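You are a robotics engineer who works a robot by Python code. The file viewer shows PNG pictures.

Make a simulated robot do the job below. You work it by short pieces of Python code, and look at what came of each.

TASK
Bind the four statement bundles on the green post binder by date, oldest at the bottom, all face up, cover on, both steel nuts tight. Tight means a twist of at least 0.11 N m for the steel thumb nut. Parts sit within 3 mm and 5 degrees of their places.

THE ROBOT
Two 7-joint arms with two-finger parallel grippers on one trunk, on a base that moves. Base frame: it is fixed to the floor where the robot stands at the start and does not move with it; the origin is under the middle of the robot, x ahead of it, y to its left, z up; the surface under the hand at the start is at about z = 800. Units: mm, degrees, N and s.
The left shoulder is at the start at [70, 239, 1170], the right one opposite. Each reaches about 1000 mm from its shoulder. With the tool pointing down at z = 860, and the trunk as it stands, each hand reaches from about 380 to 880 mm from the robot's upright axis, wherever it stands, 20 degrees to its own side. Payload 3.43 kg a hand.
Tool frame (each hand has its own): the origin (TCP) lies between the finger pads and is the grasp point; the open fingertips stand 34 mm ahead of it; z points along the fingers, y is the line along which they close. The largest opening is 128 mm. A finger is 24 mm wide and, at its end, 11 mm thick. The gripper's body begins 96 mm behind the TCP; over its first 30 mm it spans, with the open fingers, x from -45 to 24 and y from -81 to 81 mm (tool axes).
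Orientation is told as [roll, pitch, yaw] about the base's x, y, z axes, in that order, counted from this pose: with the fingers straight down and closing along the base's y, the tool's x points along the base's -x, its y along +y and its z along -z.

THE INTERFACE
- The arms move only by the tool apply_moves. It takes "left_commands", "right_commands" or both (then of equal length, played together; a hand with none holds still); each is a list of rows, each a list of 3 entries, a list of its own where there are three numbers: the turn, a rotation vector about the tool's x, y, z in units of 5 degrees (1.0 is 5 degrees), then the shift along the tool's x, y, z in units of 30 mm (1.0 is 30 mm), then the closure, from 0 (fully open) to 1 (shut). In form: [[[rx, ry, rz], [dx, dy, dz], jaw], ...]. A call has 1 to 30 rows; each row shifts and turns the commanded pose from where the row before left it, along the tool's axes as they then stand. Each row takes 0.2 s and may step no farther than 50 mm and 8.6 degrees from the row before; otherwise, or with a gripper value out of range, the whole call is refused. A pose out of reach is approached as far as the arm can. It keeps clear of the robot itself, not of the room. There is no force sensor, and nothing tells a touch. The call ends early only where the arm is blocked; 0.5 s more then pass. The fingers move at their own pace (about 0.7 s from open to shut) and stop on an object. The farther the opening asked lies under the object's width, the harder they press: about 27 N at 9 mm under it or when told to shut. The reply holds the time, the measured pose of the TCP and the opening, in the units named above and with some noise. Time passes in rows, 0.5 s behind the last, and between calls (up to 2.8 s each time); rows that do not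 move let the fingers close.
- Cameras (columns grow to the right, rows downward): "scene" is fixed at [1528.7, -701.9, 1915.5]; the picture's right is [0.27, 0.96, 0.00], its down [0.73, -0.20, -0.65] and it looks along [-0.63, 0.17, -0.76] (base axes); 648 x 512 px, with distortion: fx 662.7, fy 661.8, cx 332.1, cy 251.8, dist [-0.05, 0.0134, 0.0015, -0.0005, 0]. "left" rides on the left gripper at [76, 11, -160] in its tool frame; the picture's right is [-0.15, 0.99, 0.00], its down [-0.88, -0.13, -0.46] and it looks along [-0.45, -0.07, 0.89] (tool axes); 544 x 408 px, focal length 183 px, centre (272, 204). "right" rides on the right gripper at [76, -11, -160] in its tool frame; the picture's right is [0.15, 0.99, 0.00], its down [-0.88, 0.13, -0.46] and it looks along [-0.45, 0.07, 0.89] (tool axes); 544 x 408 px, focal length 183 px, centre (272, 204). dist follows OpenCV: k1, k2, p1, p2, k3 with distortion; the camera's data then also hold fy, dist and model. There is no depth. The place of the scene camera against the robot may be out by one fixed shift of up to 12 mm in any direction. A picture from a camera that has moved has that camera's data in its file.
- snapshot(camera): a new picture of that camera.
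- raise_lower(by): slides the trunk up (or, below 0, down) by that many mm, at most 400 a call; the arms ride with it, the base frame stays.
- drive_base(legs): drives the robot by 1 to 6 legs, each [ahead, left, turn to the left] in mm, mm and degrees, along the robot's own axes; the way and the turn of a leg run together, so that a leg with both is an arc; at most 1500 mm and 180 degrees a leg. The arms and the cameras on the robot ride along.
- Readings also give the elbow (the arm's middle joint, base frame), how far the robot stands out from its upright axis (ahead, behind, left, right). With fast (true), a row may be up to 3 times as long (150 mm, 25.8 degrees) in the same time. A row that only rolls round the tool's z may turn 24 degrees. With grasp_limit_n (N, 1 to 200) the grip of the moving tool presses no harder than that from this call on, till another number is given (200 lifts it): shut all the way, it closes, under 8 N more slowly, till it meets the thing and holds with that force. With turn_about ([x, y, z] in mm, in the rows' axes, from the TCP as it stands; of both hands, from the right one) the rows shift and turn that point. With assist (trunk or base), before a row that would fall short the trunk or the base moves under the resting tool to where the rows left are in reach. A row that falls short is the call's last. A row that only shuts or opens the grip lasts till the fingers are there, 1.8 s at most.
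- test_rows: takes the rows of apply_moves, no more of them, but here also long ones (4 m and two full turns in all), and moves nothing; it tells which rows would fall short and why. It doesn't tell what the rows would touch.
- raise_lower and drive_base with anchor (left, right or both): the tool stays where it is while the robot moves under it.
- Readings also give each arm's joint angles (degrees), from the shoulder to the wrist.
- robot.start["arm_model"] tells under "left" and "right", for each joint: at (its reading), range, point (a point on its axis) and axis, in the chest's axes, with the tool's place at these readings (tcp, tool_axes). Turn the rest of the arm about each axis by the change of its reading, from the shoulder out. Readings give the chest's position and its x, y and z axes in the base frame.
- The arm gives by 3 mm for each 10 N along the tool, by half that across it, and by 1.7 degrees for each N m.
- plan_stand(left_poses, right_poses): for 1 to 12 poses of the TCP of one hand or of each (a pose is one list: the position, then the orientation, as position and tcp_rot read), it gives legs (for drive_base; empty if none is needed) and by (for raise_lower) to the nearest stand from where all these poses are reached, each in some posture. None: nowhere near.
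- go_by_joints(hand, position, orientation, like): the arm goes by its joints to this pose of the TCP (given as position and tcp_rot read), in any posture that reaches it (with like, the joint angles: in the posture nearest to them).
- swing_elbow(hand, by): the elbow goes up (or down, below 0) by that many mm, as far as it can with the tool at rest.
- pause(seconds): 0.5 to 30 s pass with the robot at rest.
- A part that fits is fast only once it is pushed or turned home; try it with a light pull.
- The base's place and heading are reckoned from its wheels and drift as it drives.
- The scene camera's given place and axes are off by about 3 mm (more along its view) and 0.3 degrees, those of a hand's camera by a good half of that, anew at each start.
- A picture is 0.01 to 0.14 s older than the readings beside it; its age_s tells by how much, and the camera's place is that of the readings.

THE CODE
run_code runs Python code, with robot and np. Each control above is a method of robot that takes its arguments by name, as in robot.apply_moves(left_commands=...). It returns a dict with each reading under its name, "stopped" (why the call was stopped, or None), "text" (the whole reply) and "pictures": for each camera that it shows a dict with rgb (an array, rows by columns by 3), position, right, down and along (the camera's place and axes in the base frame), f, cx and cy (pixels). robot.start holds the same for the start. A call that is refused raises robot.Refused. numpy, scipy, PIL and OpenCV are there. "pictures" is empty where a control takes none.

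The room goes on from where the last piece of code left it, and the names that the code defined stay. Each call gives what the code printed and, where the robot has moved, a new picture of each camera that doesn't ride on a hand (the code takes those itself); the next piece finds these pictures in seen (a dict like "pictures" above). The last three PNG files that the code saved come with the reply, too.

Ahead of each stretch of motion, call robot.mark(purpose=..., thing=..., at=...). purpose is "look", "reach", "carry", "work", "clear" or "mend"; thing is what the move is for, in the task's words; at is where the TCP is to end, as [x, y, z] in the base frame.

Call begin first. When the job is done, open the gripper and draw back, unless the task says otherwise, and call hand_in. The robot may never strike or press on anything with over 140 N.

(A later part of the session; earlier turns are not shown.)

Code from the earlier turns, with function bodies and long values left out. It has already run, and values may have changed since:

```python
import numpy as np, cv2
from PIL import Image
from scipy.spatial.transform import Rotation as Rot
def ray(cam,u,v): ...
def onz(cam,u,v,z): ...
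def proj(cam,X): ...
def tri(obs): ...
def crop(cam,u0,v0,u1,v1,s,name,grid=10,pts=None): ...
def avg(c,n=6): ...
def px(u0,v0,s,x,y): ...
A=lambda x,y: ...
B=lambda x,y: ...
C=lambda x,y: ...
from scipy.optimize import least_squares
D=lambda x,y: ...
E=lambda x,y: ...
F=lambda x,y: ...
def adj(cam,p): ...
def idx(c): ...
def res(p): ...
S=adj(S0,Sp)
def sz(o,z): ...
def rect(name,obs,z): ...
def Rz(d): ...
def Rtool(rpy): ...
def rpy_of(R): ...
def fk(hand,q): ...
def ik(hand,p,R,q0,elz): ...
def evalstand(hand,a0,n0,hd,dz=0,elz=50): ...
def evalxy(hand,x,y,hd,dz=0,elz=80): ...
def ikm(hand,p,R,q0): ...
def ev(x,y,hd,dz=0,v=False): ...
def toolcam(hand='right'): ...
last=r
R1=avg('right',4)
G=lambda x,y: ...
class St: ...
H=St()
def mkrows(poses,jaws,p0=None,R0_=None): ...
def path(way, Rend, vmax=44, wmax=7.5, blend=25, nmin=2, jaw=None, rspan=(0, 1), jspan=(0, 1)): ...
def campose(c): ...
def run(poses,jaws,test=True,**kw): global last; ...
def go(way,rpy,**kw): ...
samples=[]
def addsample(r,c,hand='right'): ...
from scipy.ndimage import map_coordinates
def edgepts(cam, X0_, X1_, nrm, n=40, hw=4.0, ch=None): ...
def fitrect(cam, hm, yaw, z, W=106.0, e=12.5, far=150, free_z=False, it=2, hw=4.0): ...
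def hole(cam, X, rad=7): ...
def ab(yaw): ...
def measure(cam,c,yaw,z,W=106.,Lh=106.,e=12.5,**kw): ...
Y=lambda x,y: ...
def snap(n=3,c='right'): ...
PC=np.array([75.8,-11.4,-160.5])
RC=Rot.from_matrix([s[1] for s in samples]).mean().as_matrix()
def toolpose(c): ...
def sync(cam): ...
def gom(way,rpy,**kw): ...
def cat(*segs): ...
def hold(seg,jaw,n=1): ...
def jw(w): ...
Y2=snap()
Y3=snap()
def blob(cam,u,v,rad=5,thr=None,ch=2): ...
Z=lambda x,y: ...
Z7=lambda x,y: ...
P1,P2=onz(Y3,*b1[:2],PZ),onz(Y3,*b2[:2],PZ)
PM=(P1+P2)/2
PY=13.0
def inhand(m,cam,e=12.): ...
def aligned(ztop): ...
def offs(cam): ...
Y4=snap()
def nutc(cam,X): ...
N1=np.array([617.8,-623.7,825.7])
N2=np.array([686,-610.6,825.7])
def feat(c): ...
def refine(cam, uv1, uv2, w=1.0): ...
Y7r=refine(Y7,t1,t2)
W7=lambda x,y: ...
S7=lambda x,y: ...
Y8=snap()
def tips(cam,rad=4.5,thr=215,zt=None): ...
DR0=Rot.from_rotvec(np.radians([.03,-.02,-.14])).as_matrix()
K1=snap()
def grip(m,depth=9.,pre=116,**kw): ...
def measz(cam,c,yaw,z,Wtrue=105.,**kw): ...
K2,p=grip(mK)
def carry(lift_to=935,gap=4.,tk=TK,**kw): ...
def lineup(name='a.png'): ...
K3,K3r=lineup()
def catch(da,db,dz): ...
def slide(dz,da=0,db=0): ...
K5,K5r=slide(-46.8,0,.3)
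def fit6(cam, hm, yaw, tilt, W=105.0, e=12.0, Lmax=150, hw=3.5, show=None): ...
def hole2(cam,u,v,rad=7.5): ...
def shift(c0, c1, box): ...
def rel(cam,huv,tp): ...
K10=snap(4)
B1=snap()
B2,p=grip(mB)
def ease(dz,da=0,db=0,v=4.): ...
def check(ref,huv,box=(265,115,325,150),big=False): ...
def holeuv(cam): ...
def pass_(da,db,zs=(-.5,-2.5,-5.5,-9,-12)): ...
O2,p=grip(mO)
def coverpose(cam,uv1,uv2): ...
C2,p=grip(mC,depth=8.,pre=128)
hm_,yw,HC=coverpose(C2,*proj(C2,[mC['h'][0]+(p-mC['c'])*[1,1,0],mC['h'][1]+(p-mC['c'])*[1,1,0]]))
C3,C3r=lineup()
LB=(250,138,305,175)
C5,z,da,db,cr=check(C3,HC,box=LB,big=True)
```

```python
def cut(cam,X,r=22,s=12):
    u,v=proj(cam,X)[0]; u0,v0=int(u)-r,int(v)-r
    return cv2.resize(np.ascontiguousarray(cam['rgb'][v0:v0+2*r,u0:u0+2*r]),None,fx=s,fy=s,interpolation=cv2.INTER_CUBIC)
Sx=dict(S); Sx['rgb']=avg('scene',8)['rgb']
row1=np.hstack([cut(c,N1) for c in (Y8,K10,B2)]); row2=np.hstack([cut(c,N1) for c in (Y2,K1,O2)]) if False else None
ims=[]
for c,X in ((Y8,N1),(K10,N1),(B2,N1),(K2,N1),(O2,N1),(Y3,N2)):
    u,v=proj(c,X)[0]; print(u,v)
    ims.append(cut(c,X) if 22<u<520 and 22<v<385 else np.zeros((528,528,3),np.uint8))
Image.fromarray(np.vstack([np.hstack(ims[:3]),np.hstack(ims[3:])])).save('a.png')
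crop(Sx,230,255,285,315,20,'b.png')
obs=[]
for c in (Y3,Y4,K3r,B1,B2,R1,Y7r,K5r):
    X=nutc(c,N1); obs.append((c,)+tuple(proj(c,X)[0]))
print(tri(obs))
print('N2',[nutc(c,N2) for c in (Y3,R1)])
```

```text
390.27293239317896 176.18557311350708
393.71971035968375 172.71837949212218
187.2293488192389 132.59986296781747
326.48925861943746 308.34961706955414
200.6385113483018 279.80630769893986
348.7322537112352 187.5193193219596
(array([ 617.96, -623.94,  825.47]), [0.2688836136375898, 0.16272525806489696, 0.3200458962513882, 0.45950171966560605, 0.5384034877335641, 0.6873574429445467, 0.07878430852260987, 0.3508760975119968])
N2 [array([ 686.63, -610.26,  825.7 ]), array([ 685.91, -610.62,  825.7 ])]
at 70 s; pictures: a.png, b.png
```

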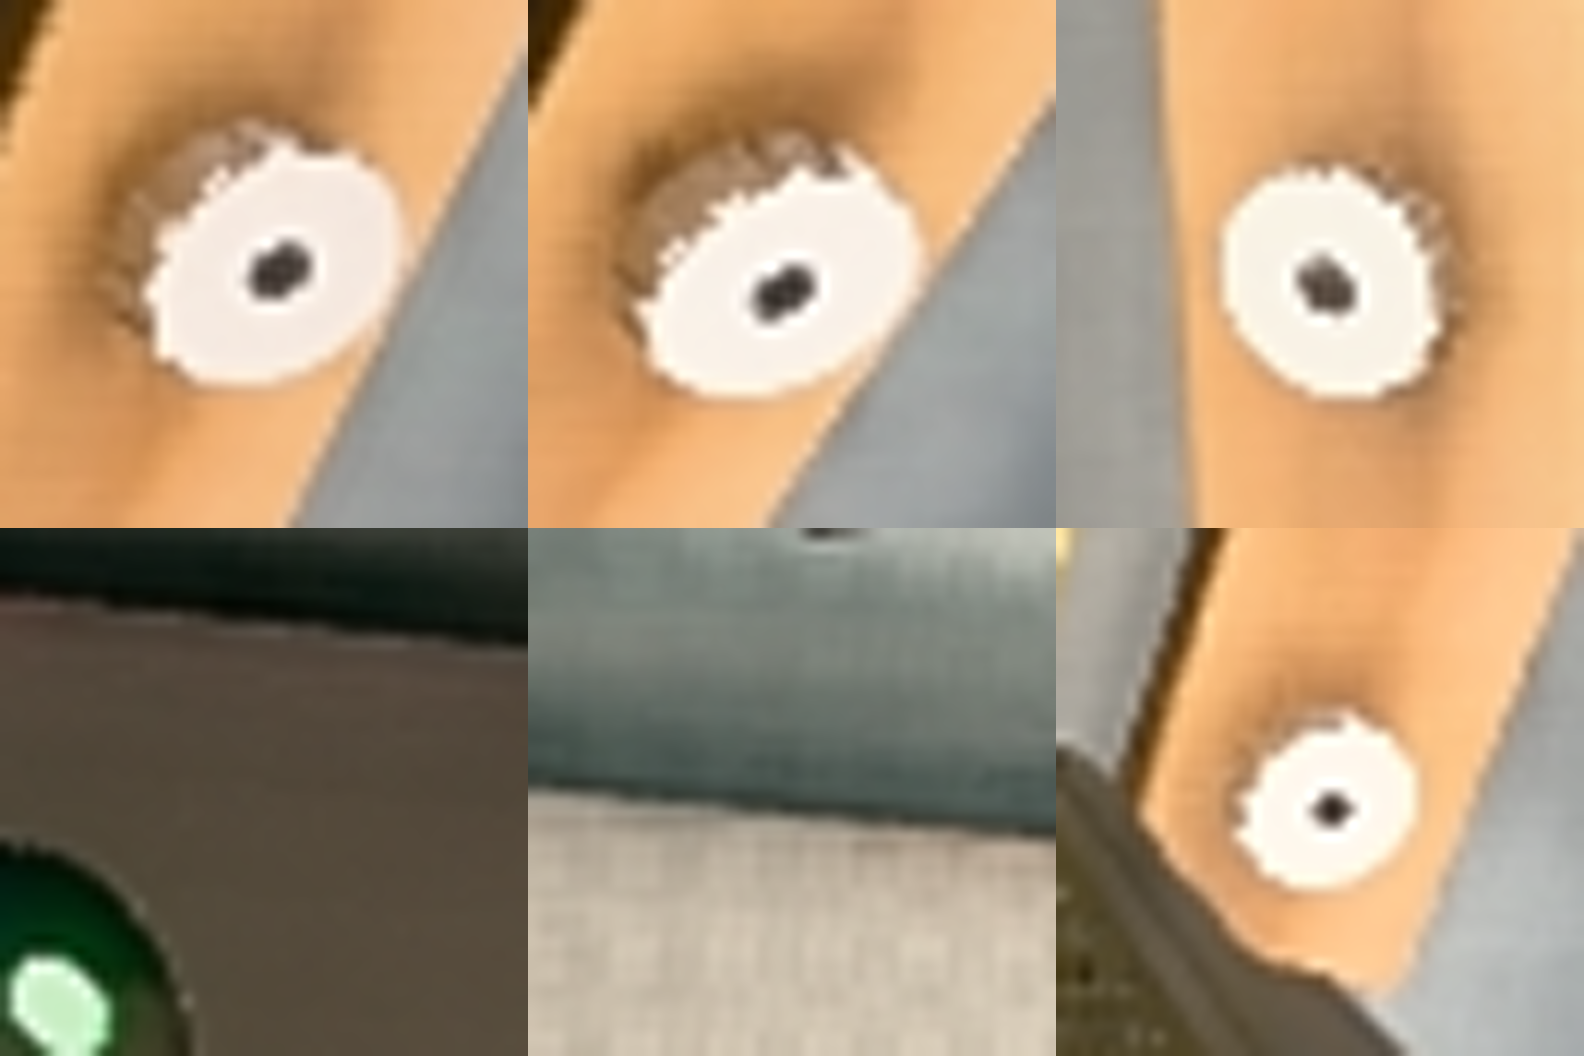

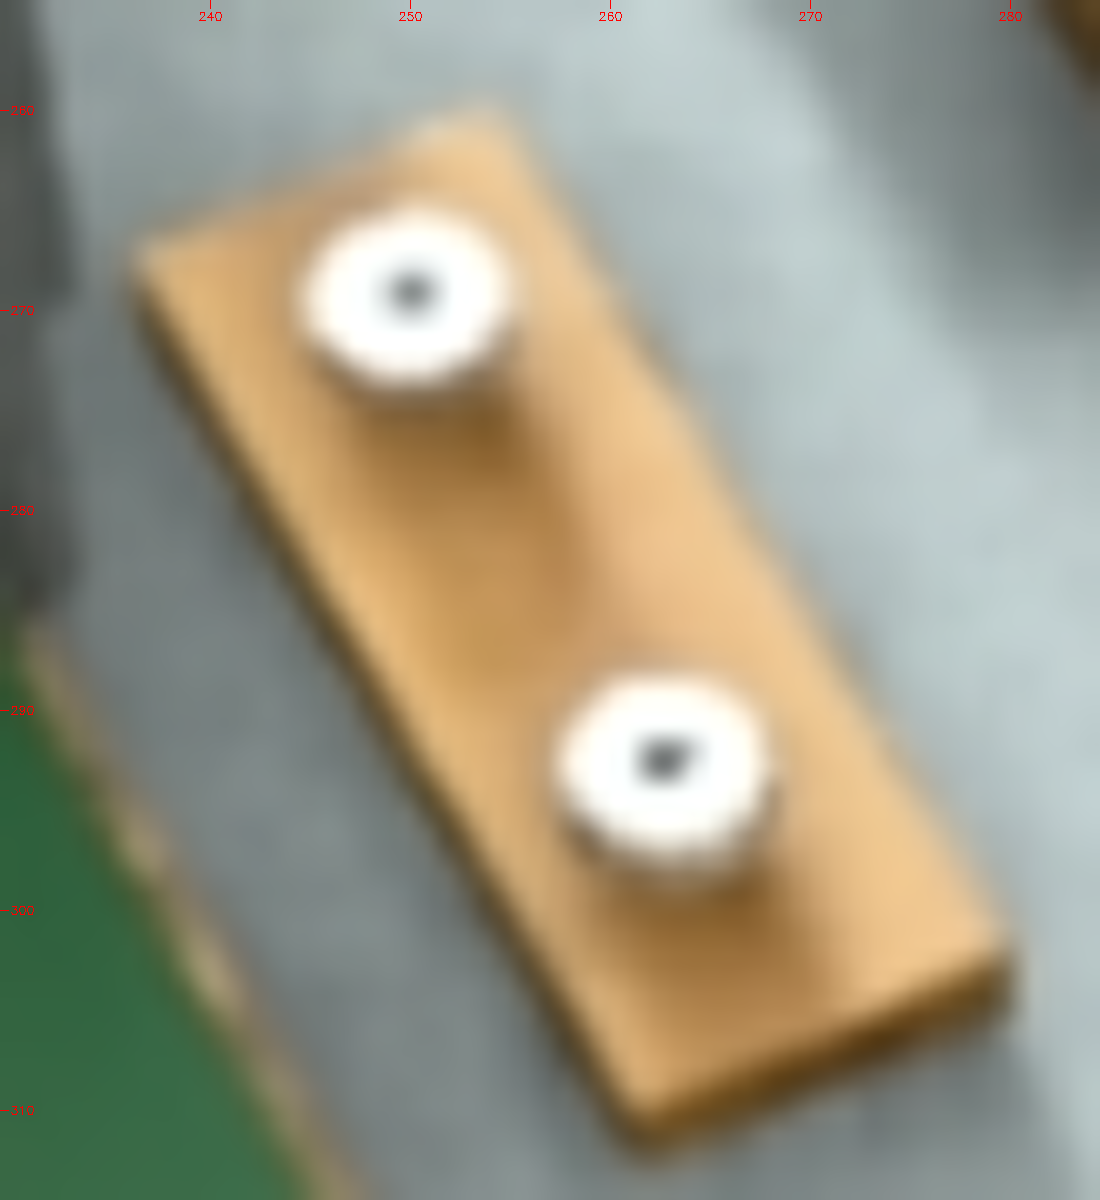

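```python
robot.mark(purpose='clear',thing='green cover',at=[679,-734,925])
r=run([(H.p+[0,0,.5],H.R)],[0.])
C6=snap(4); t6=tips(C6); C6r=refine(C6,*t6)
H.dp,H.dR=np.array([1.7,-.5,-2.2]),DR0.copy()
N1=np.array([618.1,-624.0,825.5]); st_=H.p-H.dp; NY=118.
robot.mark(purpose='reach',thing='first steel thumb nut',at=[618,-624,851])
s=gom([st_+[0,0,36],N1+[0,0,98],N1+[0,0,46]],[0,0,NY],blend=20,rspan=(.07,.93),wmax=8.4,jaw=jw(46),jspan=(.15,.6))
for q,j in zip(*s): print(q[0],rpy_of(q[1]).round(0),round(128*(1-j)))
r=run(*s)
if r:
    print(r['text'])
    T1=snap(); addsample(r,T1); p,R=sync(T1); print(nutc(T1,N1))
    crop(T1,170,40,390,250,6,'a.png',grid=20,pts=proj(T1,[N1]))
    crop(avg('scene',4),140,220,300,380,7,'b.png')
```

```text
t 70.5 rows 1 stopped None | pos [678.9, -734.3, 889.1] rot [0.3, 0.0, 12.9] w 128.0 | err [-1.91  0.98  2.63] [0.28 0.03 0.13] | q [2.8, 119.7, -58.0, 92.9, 132.6, -42.9, -46.9]
tips [238.58  80.12   3.88 335.65  96.82   3.55] pred [239.55  78.64 336.77  95.46]
cam fix [-1.11  0.36 -0.14  0.01  0.03 -0.01] res [ 0.02 -0.01 -0.01 -0.  ]
[ 680.81 -735.28  889.76] [ 0. -0. 13.] 128
[ 680.79 -735.24  899.6 ] [ 0. -0. 13.] 128
[ 680.27 -734.3   912.87] [ 0. -0. 20.] 128
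[ 677.09 -728.52  920.7 ] [ 0. -0. 28.] 120
[ 670.88 -717.24  922.2 ] [ 0. -0. 36.] 107
[ 663.92 -704.61  922.15] [ 0. -0. 45.] 95
[ 656.93 -691.92  922.01] [ 0. -0. 53.] 83
[ 649.94 -679.23  921.88] [-0. -0. 61.] 70
[ 642.95 -666.54  921.74] [-0. -0. 69.] 58
[ 635.96 -653.84  921.61] [-0. -0. 78.] 46
[ 629.02 -641.25  921.36] [-0. -0. 86.] 46
[ 623.02 -630.34  919.21] [-0. -0. 94.] 46
[ 620.21 -625.24  910.48] [ -0.  -0. 102.] 46
[ 619.81 -624.52  896.81] [ -0.  -0. 111.] 46
[ 619.8  -624.5   882.47] [ -0.  -0. 118.] 46
[ 619.8  -624.5   872.59] [ -0.  -0. 118.] 46
[ 619.8 -624.5  869.3] [ -0.  -0. 118.] 46
t 74.3 rows 17 stopped None | pos [618.2, -623.6, 871.2] rot [0.0, -0.2, 118.0] w 46.0 | err [-1.6  0.9  1.9] [ 0.03 -0.18  0.14] | q [26.0, 123.2, -73.6, 118.2, 103.5, -40.5, -124.3]
time_s: 74.3
left_position: [1050.1, 20.7, 1048.5]
left_tcp_rot: [0.1, 0.0, -0.4]
left_width: 127.8
left_joint angles: [85.1, 5.5, -62.4, 78.8, 79.0, -115.4, 69.6]
left_elbow: [909.3, 299.1, 1146.5]
right_position: [618.2, -623.6, 871.2]
right_tcp_rot: [0.0, -0.2, 118.0]
right_width: 46.0
right_joint angles: [26.0, 123.2, -73.6, 118.2, 103.5, -40.5, -124.3]
right_elbow: [396.3, -564.0, 1360.1]
right joints allow a turn about the tool's z of: [340.0, -50.0]
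trunk travel left (down, up): [-650.0, 290.0]
robot x, y, heading: [412.1, 47.6, -0.3]
stands out: [691.0, 299.0, 330.0, 759.0]
chest position: [415.0, 46.4, 1169.8]
chest axes: [[1.0, -0.0052, -0.0029], [0.0052, 1.0, 0.0024], [0.0029, -0.0024, 1.0]]
tool [ 619.12 -624.15  872.58] [ -0.1   -0.15 118.15] cmd-meas [ 0.68 -0.35 -3.28] [-0.15 -0.01 -0.29]
[ 620.9  -624.44  825.5 ]
at 74 s; pictures: scene, a.png, b.png
```

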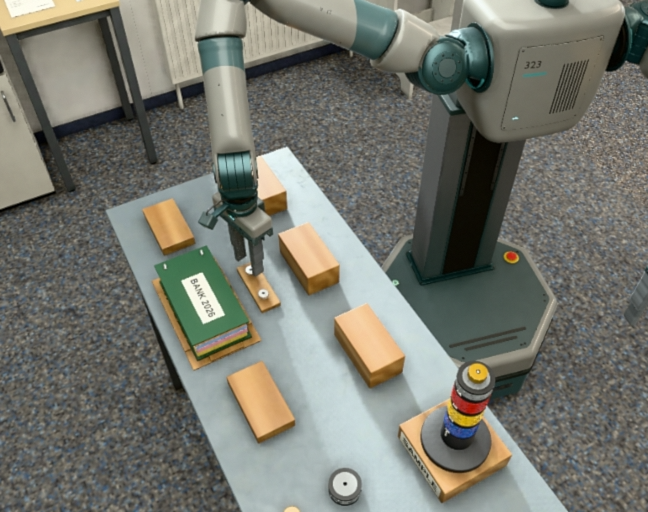

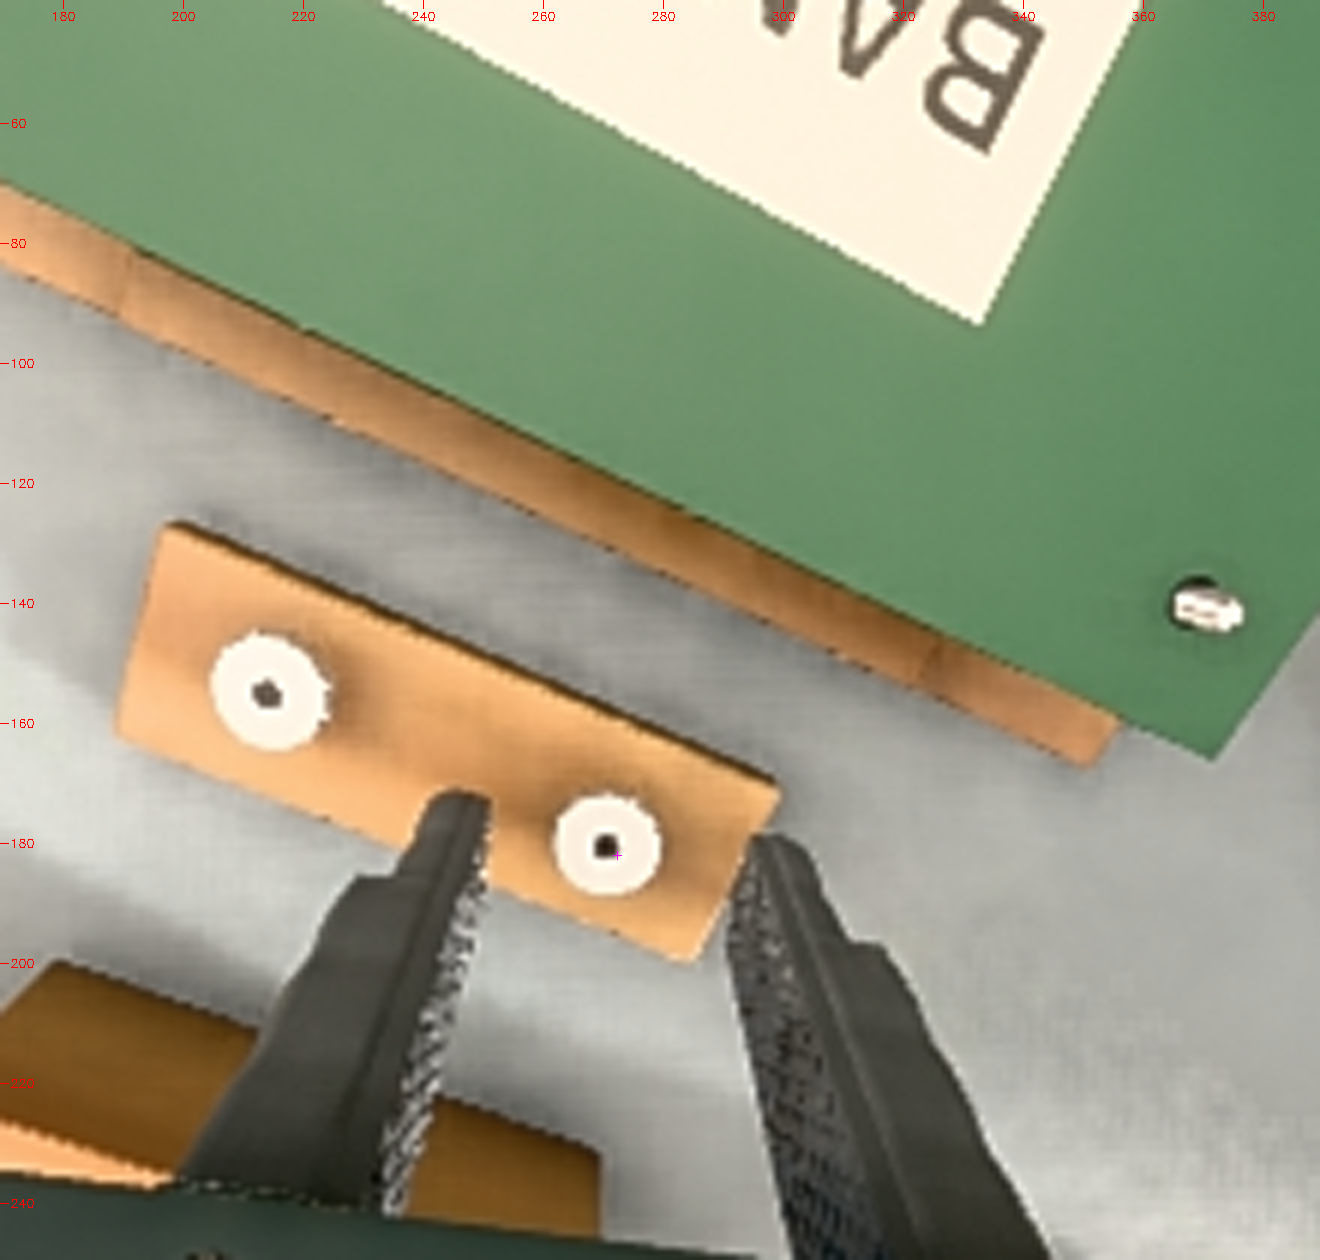

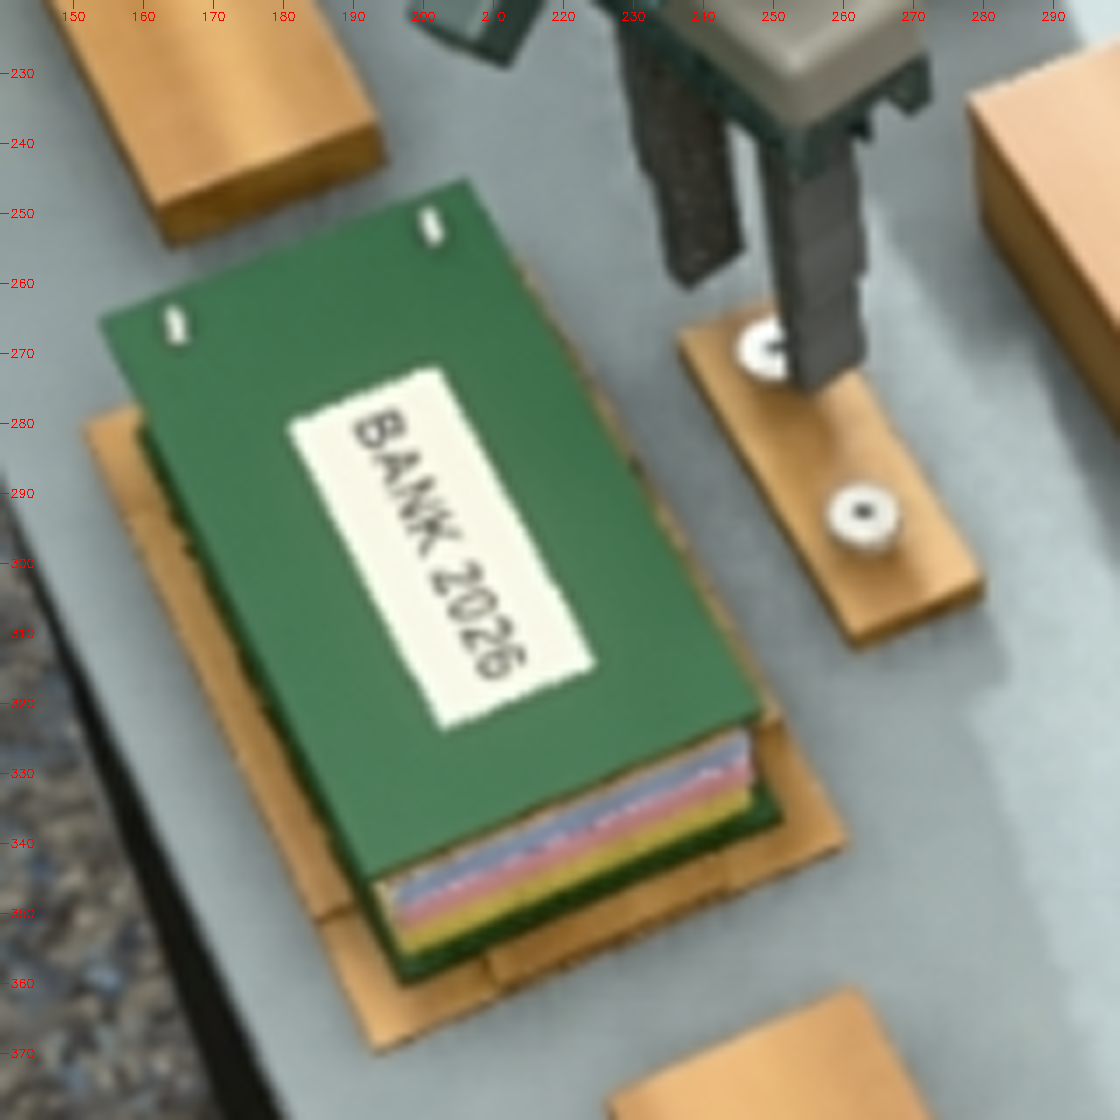

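```python
CZ=863.2
# reference outline of the cover and its label, in the frame of the post tips
a,b=ab(PY)
def linefit(cam,X0_,X1_,n,hw=3.5):
    e=edgepts(cam,X0_,X1_,n,hw=hw,n=40); return np.array([onz(cam,u,v,CZ) for u,v in e])
o=np.array([PM[0],PM[1],CZ]); loc=lambda s,t:o+a*s+b*t
lab=np.array([onz(C6r,*px(190,30,6,x,y),CZ) for x,y in ((391,682),(668,725),(546,1295),(331,1270))]); print('label',(lab-o)@a,(lab-o)@b)
L0_,L1_=((lab-o)@a)[:2].mean(),((lab-o)@a)[2:].mean(); Wl=((lab-o)@b)
SEG={'end':((-18,-54),(-18,54),(-1,0)),'s-':((-14,-58.5),(65,-58.5),(0,-1)),'s+':((-14,58.5),(65,58.5),(0,1)),
     'l0':((L0_,-20),(L0_,20),(-1,0)),'l-':((L0_+4,Wl[0]),(L1_-4,Wl[0]),(0,-1)),'l+':((L0_+4,Wl[1]),(L1_-4,Wl[1]),(0,1))}
REF={}
for k,(p0_,p1_,n_) in SEG.items():
    n3=a*n_[0]+b*n_[1]; Q=linefit(C6r,loc(*p0_),loc(*p1_),n3); m_=Q.mean(0); d=np.linalg.svd(Q-m_)[2][0]
    ends=[m_+d*((loc(*q)-m_)@d) for q in (p0_,p1_)]; nn=np.cross(d,[0,0,1]); nn*=np.sign(nn@n3)
    REF[k]=(ends[0],ends[1],nn); print(k,len(Q),[((e-o)@a).round(2) for e in ends],[((e-o)@b).round(2) for e in ends])
def intool(cam,u,v,z):
    pc,Rc=campose(cam); d=RC@np.array([(u-cam['cx'])/cam['f'],(v-cam['cy'])/cam['f'],1]); return PC+d*(z-PC[2])/d[2]
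crop(T1,240,160,305,205,22,'a.png',grid=5)
print('finger corners',intool(T1,251.2,172.8,34),intool(T1,295,178.7,34))
for nm,(u,v) in {'L front':(213.3,167),'L back':(213.3,186.3),'R front':(330.5,183.5),'R back':(325,201)}.items(): print(nm,intool(T1,u,v,34))
n1,n2=nutc(T1,N1),nutc(T1,N2); print(n1,n2,np.linalg.norm(n1-n2))
print(np.mean([s[0] for s in samples],0),np.std([s[0] for s in samples],0),np.degrees(Rot.from_matrix(Rot.from_matrix([s[1] for s in samples]).mean().as_matrix()@RC.T).as_rotvec()))
```

```text
label [ 47.92  48.22 169.05 168.69] [-23.09  22.87  22.66 -23.5 ]
end 40 [np.float64(-17.93), np.float64(-17.82)] [np.float64(-54.0), np.float64(54.0)]
s- 40 [np.float64(-14.0), np.float64(65.0)] [np.float64(-58.48), np.float64(-58.82)]
s+ 40 [np.float64(-14.0), np.float64(65.0)] [np.float64(58.31), np.float64(57.95)]
l0 40 [np.float64(47.6), np.float64(47.65)] [np.float64(-20.0), np.float64(20.0)]
l- 40 [np.float64(52.07), np.float64(164.87)] [np.float64(-23.08), np.float64(-23.41)]
l+ 40 [np.float64(52.07), np.float64(164.87)] [np.float64(22.64), np.float64(22.49)]
finger corners [ 11.58 -24.55  34.  ] [11.88 24.56 34.  ]
L front [ 12.1  -65.86  34.  ]
L back [-10.58 -65.83  34.  ]
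R front [12.11 65.51 34.  ]
R back [-10.24  65.47  34.  ]
[ 620.9  -624.44  825.5 ] [ 689.76 -610.99  825.7 ] 70.153634847103
[  75.96  -11.85 -160.25] [0.9  0.84 1.01] [ 0.01  0.02 -0.06]
at 74 s; pictures: a.png
```

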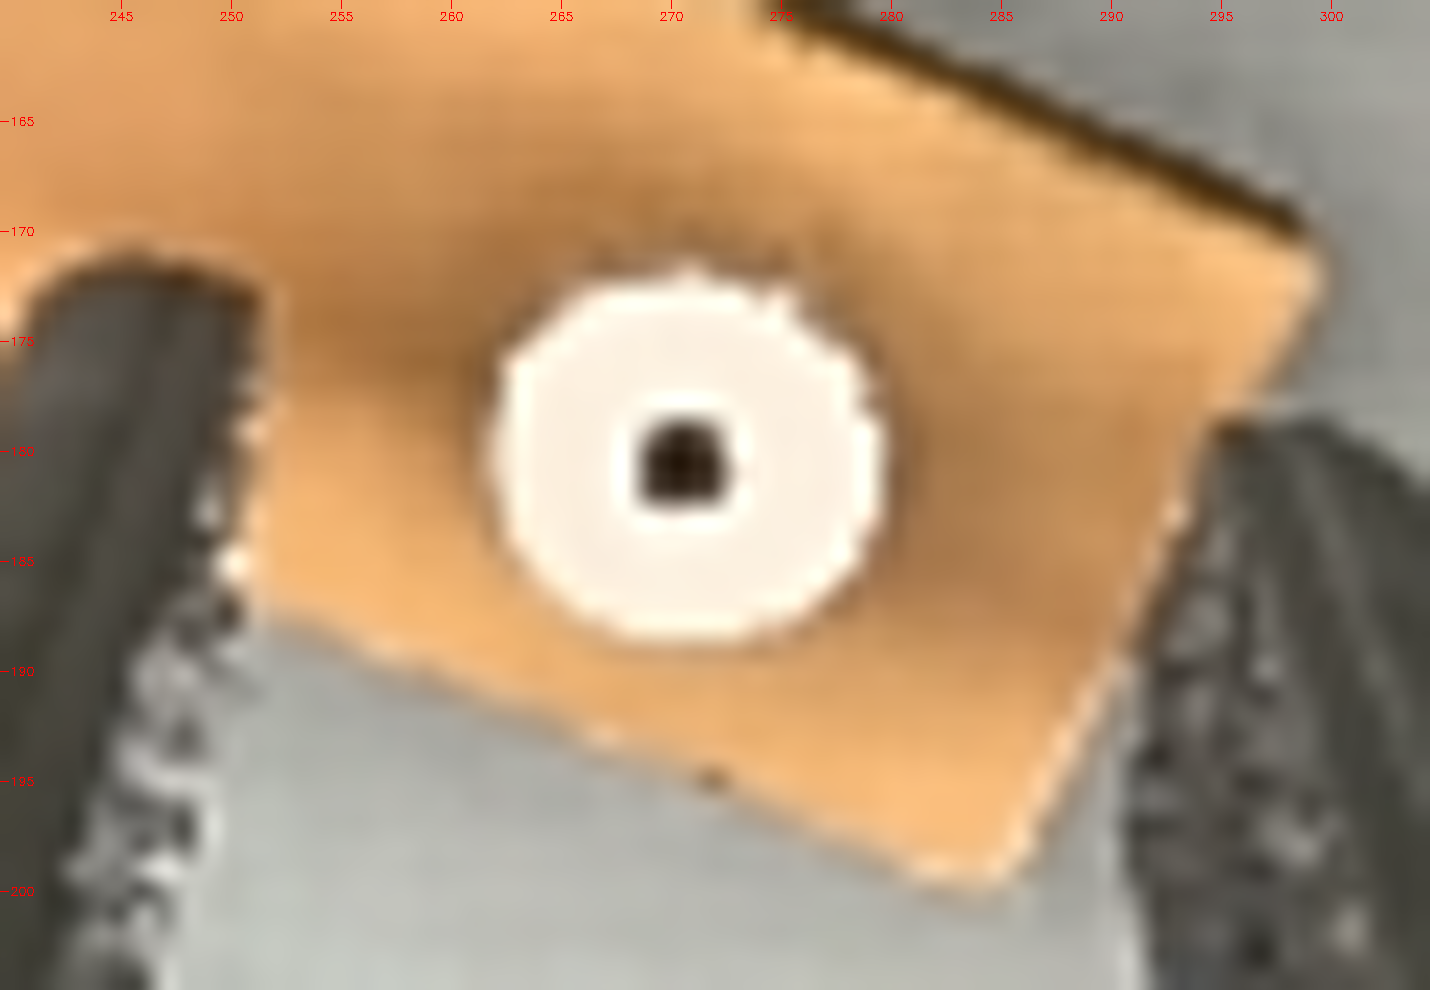

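```python
AX=np.array([.8,-.1,0])
def dot(cam,u,v,rad=5):
    im=cam['rgb'].astype(float).mean(-1); K=8
    for _ in range(3):
        g=np.arange(-rad,rad+.01,1/K); U,V=np.meshgrid(u+g,v+g); rr=np.hypot(U-u,V-v)
        val=map_coordinates(im,[V,U],order=1); w=np.clip(205-val,0,None)*(rr<rad); u,v=(U*w).sum()/w.sum(),(V*w).sum()/w.sum()
    return u,v
p,R=toolpose(T1); X=onz(T1,*dot(T1,270.5,180.5),826.); d=X-(p+R@(AX+[0,0,25])); print(X,d)
s=path([H.p+d*[.85,.85,1]],H.R,vmax=12,jaw=jw(32))
r=run(*cat(s,hold(s,1.0)))
T2=snap(); addsample(r,T2); p,R=sync(T2)
uv=dot(T2,272,191); print(uv,intool(T2,*uv,25))
crop(T2,240,160,305,215,20,'a.png',grid=5,pts=[uv])
crop(avg('scene',4),215,225,295,315,12,'b.png')
```

```text
[ 621.03 -624.25  826.  ] [  1.43   0.48 -21.58]
t 75.6 rows 3 stopped None | pos [619.6, -624.0, 851.4] rot [0.1, -0.3, 118.0] w 18.6 | err [-1.42  0.1   3.68] [ 0.13 -0.28  0.14] | q [25.0, 120.8, -74.5, 117.3, 101.2, -38.9, -122.4]
tool [ 620.02 -623.96  850.67] [  0.07  -0.27 118.02] cmd-meas [ 1.   -0.14 -2.95] [-0.18 -0.2  -0.16]
(np.float64(271.35570293954527), np.float64(188.07046077222043)) [ 0.53 -0.5  25.  ]
at 76 s; pictures: scene, a.png, b.png
```

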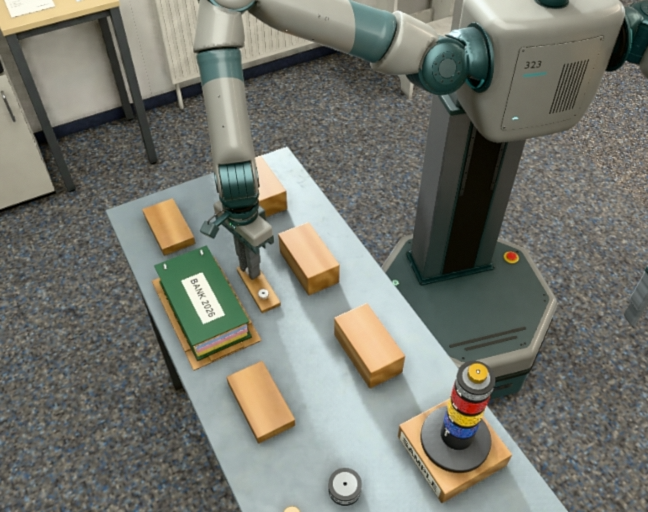

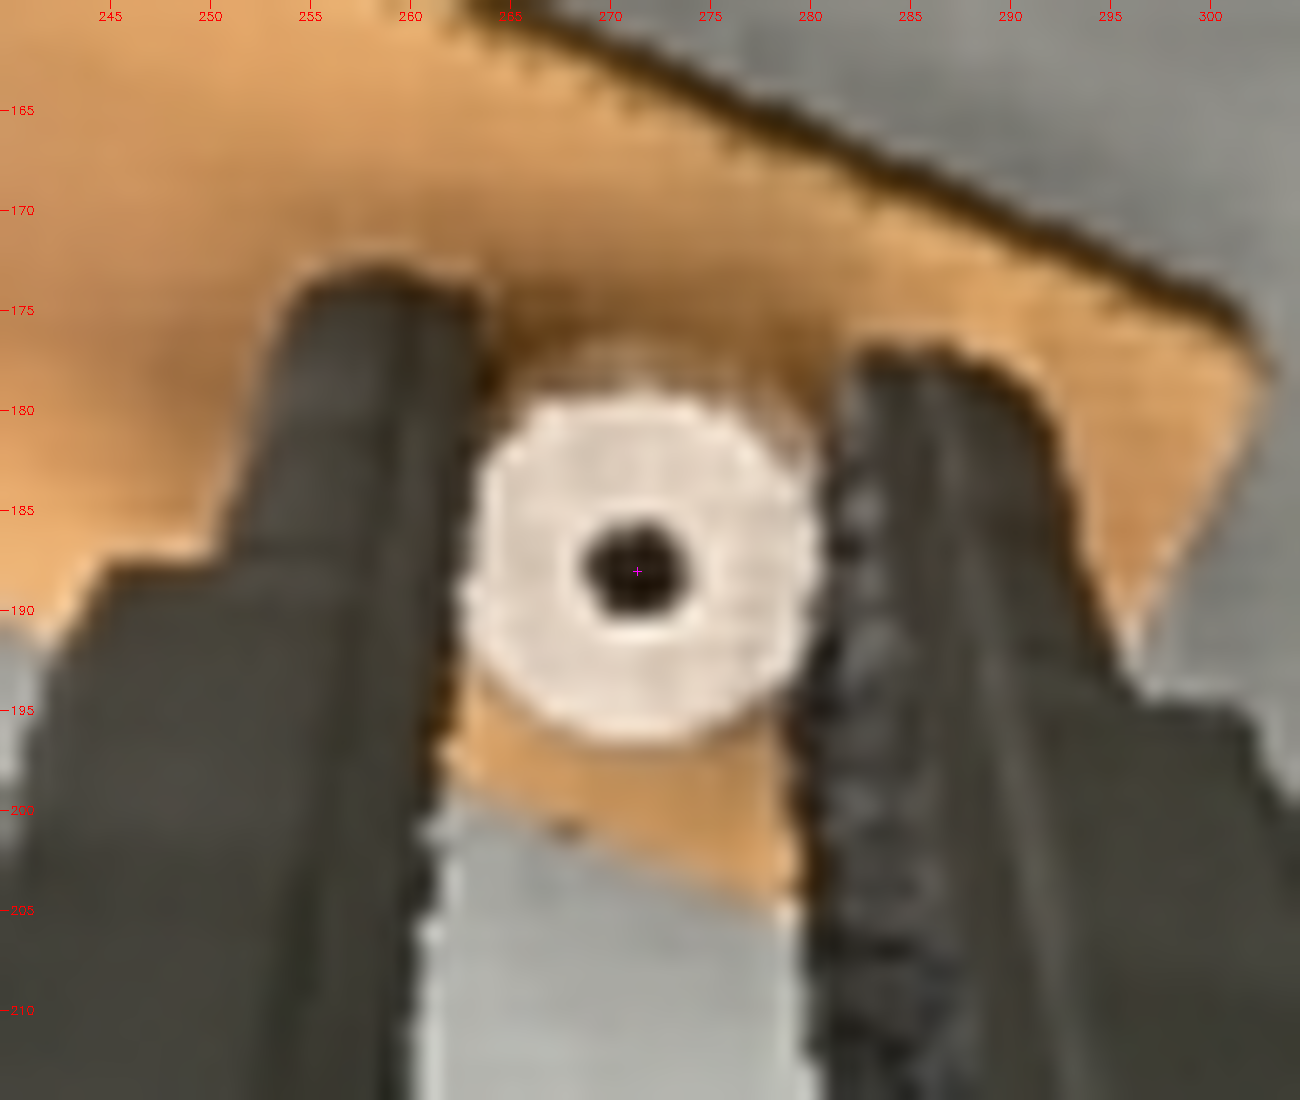

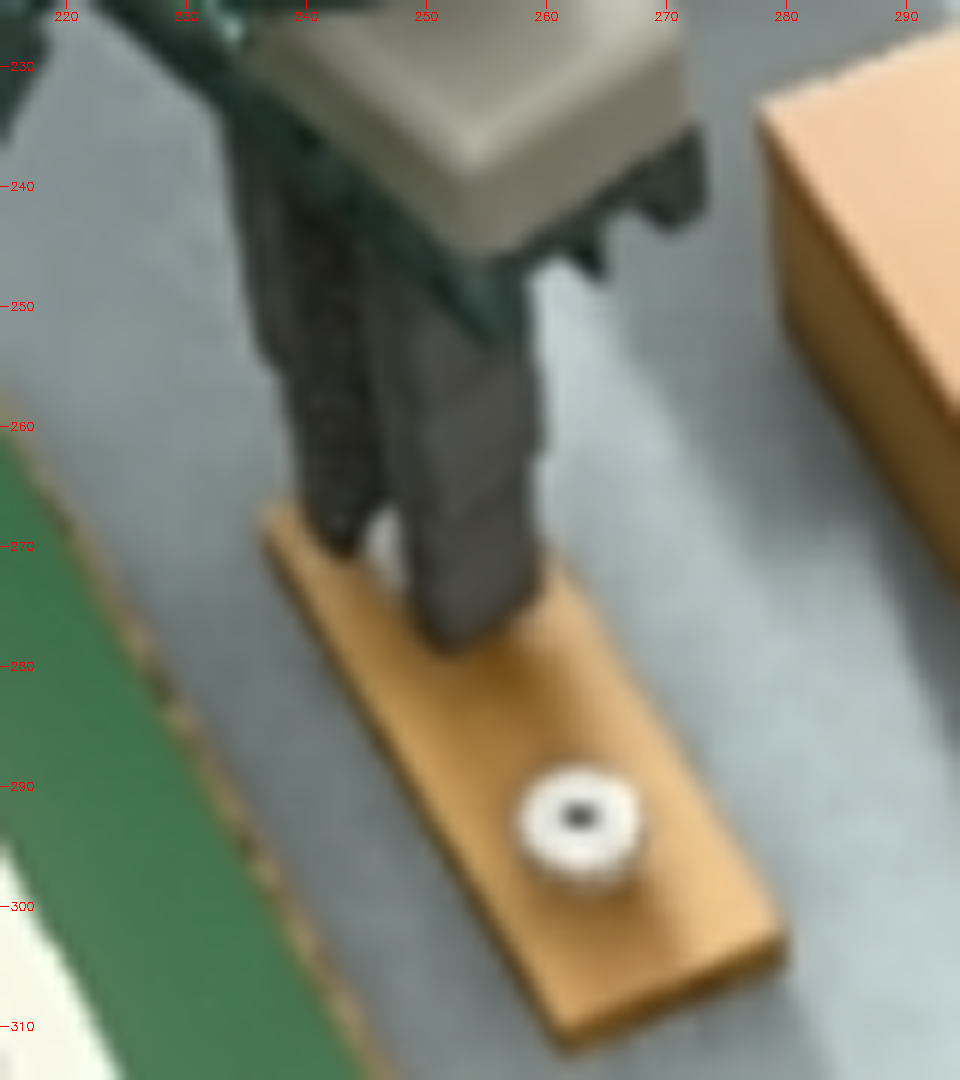

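```python
def locate(cam,keys=None,pts=(),hw=3.5,mask=None):
    # camera pose from the cover's outline and label (and given point pairs)
    c=cam
    for it in range(3):
        obs=[]
        for k,(e0,e1,nn) in REF.items():
            if keys and k not in keys: continue
            ts=np.linspace(0,1,40); ok=[]
            for t in ts:
                X=e0+(e1-e0)*t; u,v=proj(c,X)[0]
                if (X-c['position'])@c['along']<=0 or not(8<u<535 and 8<v<228+(u-200)*.1): continue
                Xt=intool(c,u,v,34)
                if Xt[0]<17 and abs(Xt[1])<last['right_width']/2+22+max(0,12-Xt[0])*1.0: continue
                q=edgepts(c,X,X,nn,n=1,hw=hw if it else 5)
                if len(q): obs.append((q[0],e0,nn,k))
        def f(q):
            cc=adj(cam,q); r_=[(onz(cc,*uv,CZ)-e0)@nn/.25 for uv,e0,nn,k in obs]
            for X,uv in pts: r_+=list((proj(cc,X)[0]-uv[:2])/.1)
            return np.r_[r_,q[:3]/1.5,q[3:]/.06]
        s=least_squares(f,np.zeros(6),loss='soft_l1'); c=adj(cam,s.x)
    ks=[o[3] for o in obs]; print('cam fix',s.x,'rms',np.median(np.abs(s.fun[:len(obs)]))*.25,{k:ks.count(k) for k in set(ks)})
    return c
NH=14.
def nutpose(cam,post,ztool=25.,keys=None,pts=()):
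    cr=locate(cam,keys,pts); p,R=toolpose(cr); uv=dot(cam,271.4,188); nt=intool(cam,*uv,ztool); X=p+R@nt
    print('nut px',np.round(uv,2),'in hand',nt,'top z %.2f'%X[2],'nut - post xy',(X-post)[:2],'tool',p,rpy_of(R)); return cr,X
robot.mark(purpose='carry',thing='first steel thumb nut',at=[580,-716,905])
H.dp=np.array([1.5,-.5,-2.6]); st_=H.p-H.dp
t=P2+[.76,.28,4+NH+25]
s=gom([[st_[0],st_[1],930],[t[0],t[1],930],t],[0,0,NY],blend=20,vmax=36)
for q in s[0]: print(q[0])
r=run(*s); print([l for l in r['text'].split('\n') if 'allow' in l])
T3=snap(4); addsample(r,T3)
T3r,X=nutpose(T3,P2)
crop(T3,180,60,380,240,7,'a.png',grid=20,pts=proj(T3r,[P1,P2]))
crop(avg('scene',6),160,200,250,290,12,'b.png')
```

```text
[ 621.02 -624.1   855.29]
[ 621.02 -624.1   877.99]
[ 620.93 -624.29  910.76]
[ 614.34 -639.79  927.21]
[ 601.37 -670.25  927.4 ]
[ 588.52 -700.45  927.23]
[ 582.34 -714.98  920.33]
[ 581.62 -716.68  914.6 ]
t 77.6 rows 8 stopped None | pos [580.8, -715.7, 918.4] rot [-0.2, 0.3, 118.0] w 18.6 | err [-0.82  0.98  3.8 ] [-0.1   0.05  0.16] | q [34.7, 125.9, -78.4, 103.3, 116.5, -50.1, -147.2]
["right joints allow a turn about the tool's z of: [350.0, -30.0]"]
cam fix [-1.02  0.71 -0.36  0.1  -0.01 -0.02] rms 0.13216163305294237 {'s+': 12, 'l0': 40, 'l-': 40, 'l+': 40, 's-': 40, 'end': 29}
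nut px [271.29 188.09] in hand [ 0.5  -0.56 25.  ] top z 891.50 nut - post xy [-0.07  0.67] tool [ 578.42 -715.58  916.49] [ -0.25   0.23 118.04]
at 78 s; pictures: scene, a.png, b.png
```

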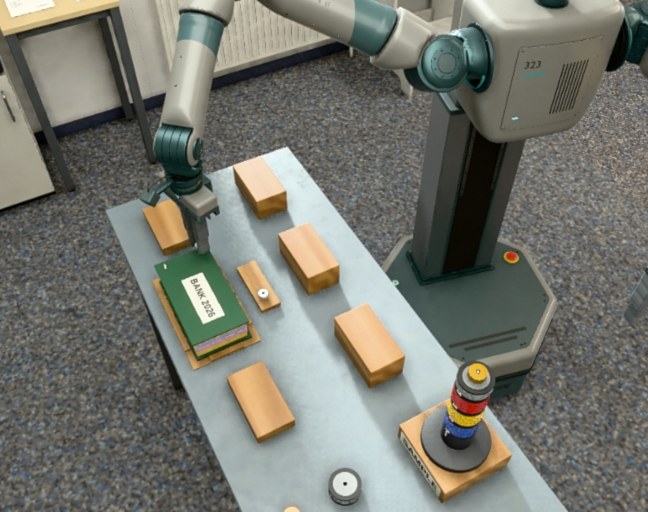

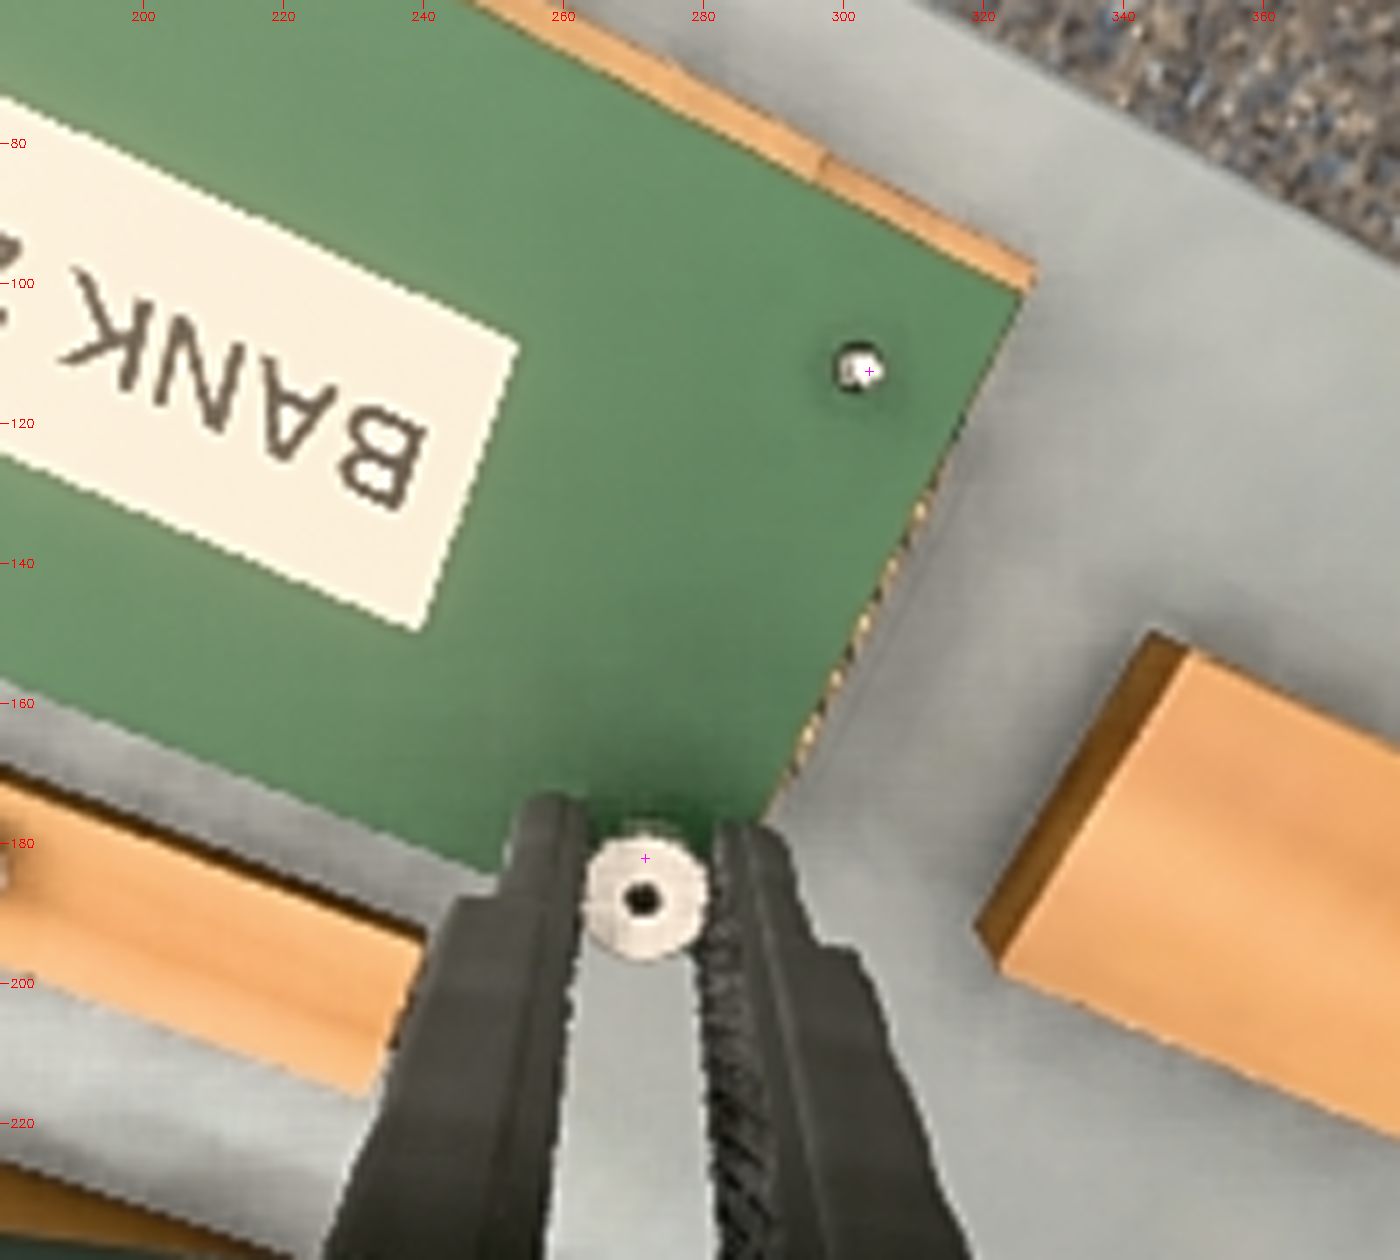

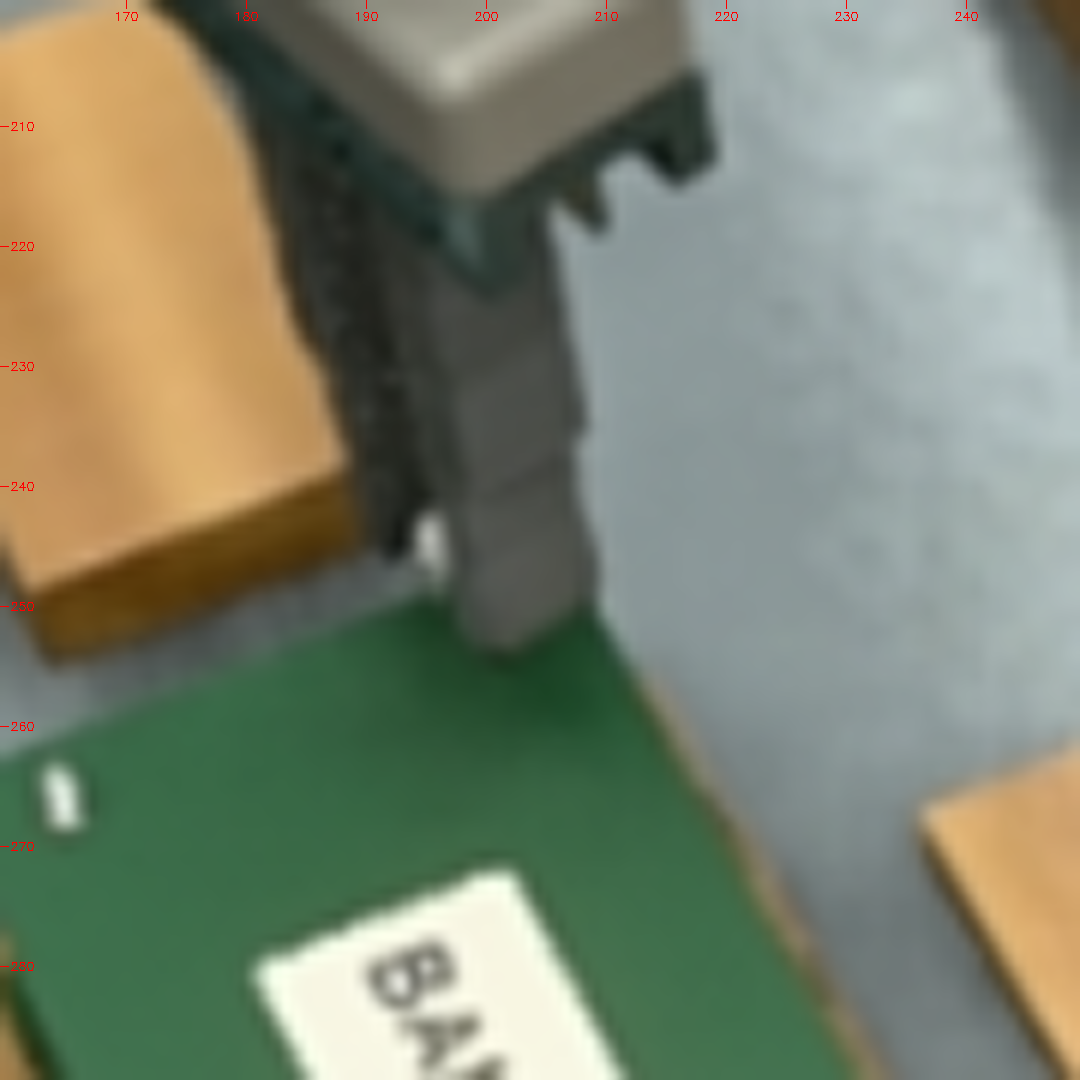

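```python
robot.mark(purpose='work',thing='first steel thumb nut',at=[580,-716,905])
z0=H.p[2]; zt0=X[2]
r=run([(H.p+[0,-.25,dz],H.R) for dz in (-2,-5,-8)],[1.]*3)
T4=snap(4); T4r,X=nutpose(T4,P2); print('free height would be',zt0+H.p[2]-z0)
crop(T4,220,90,340,215,10,'a.png',grid=10,pts=proj(T4r,[P1,P2]))
```

```text
t 78.7 rows 3 stopped None | pos [579.9, -715.8, 909.7] rot [-0.1, 0.3, 118.0] w 18.6 | err [-1.72  1.13  3.1 ] [-0.    0.05  0.16] | q [34.8, 125.2, -79.2, 103.1, 116.0, -49.3, -147.0]
cam fix [-1.76  0.73 -0.84  0.13 -0.01 -0.04] rms 0.11057969131800952 {'s+': 12, 'l0': 40, 'l-': 40, 'l+': 40, 's-': 40, 'end': 28}
nut px [271.32 188.08] in hand [ 0.52 -0.53 25.  ] top z 883.36 nut - post xy [-0.43  0.19] tool [ 578.06 -716.02  908.36] [ -0.26   0.26 118.02]
free height would be 883.4959937726293
at 79 s; pictures: scene, a.png
```

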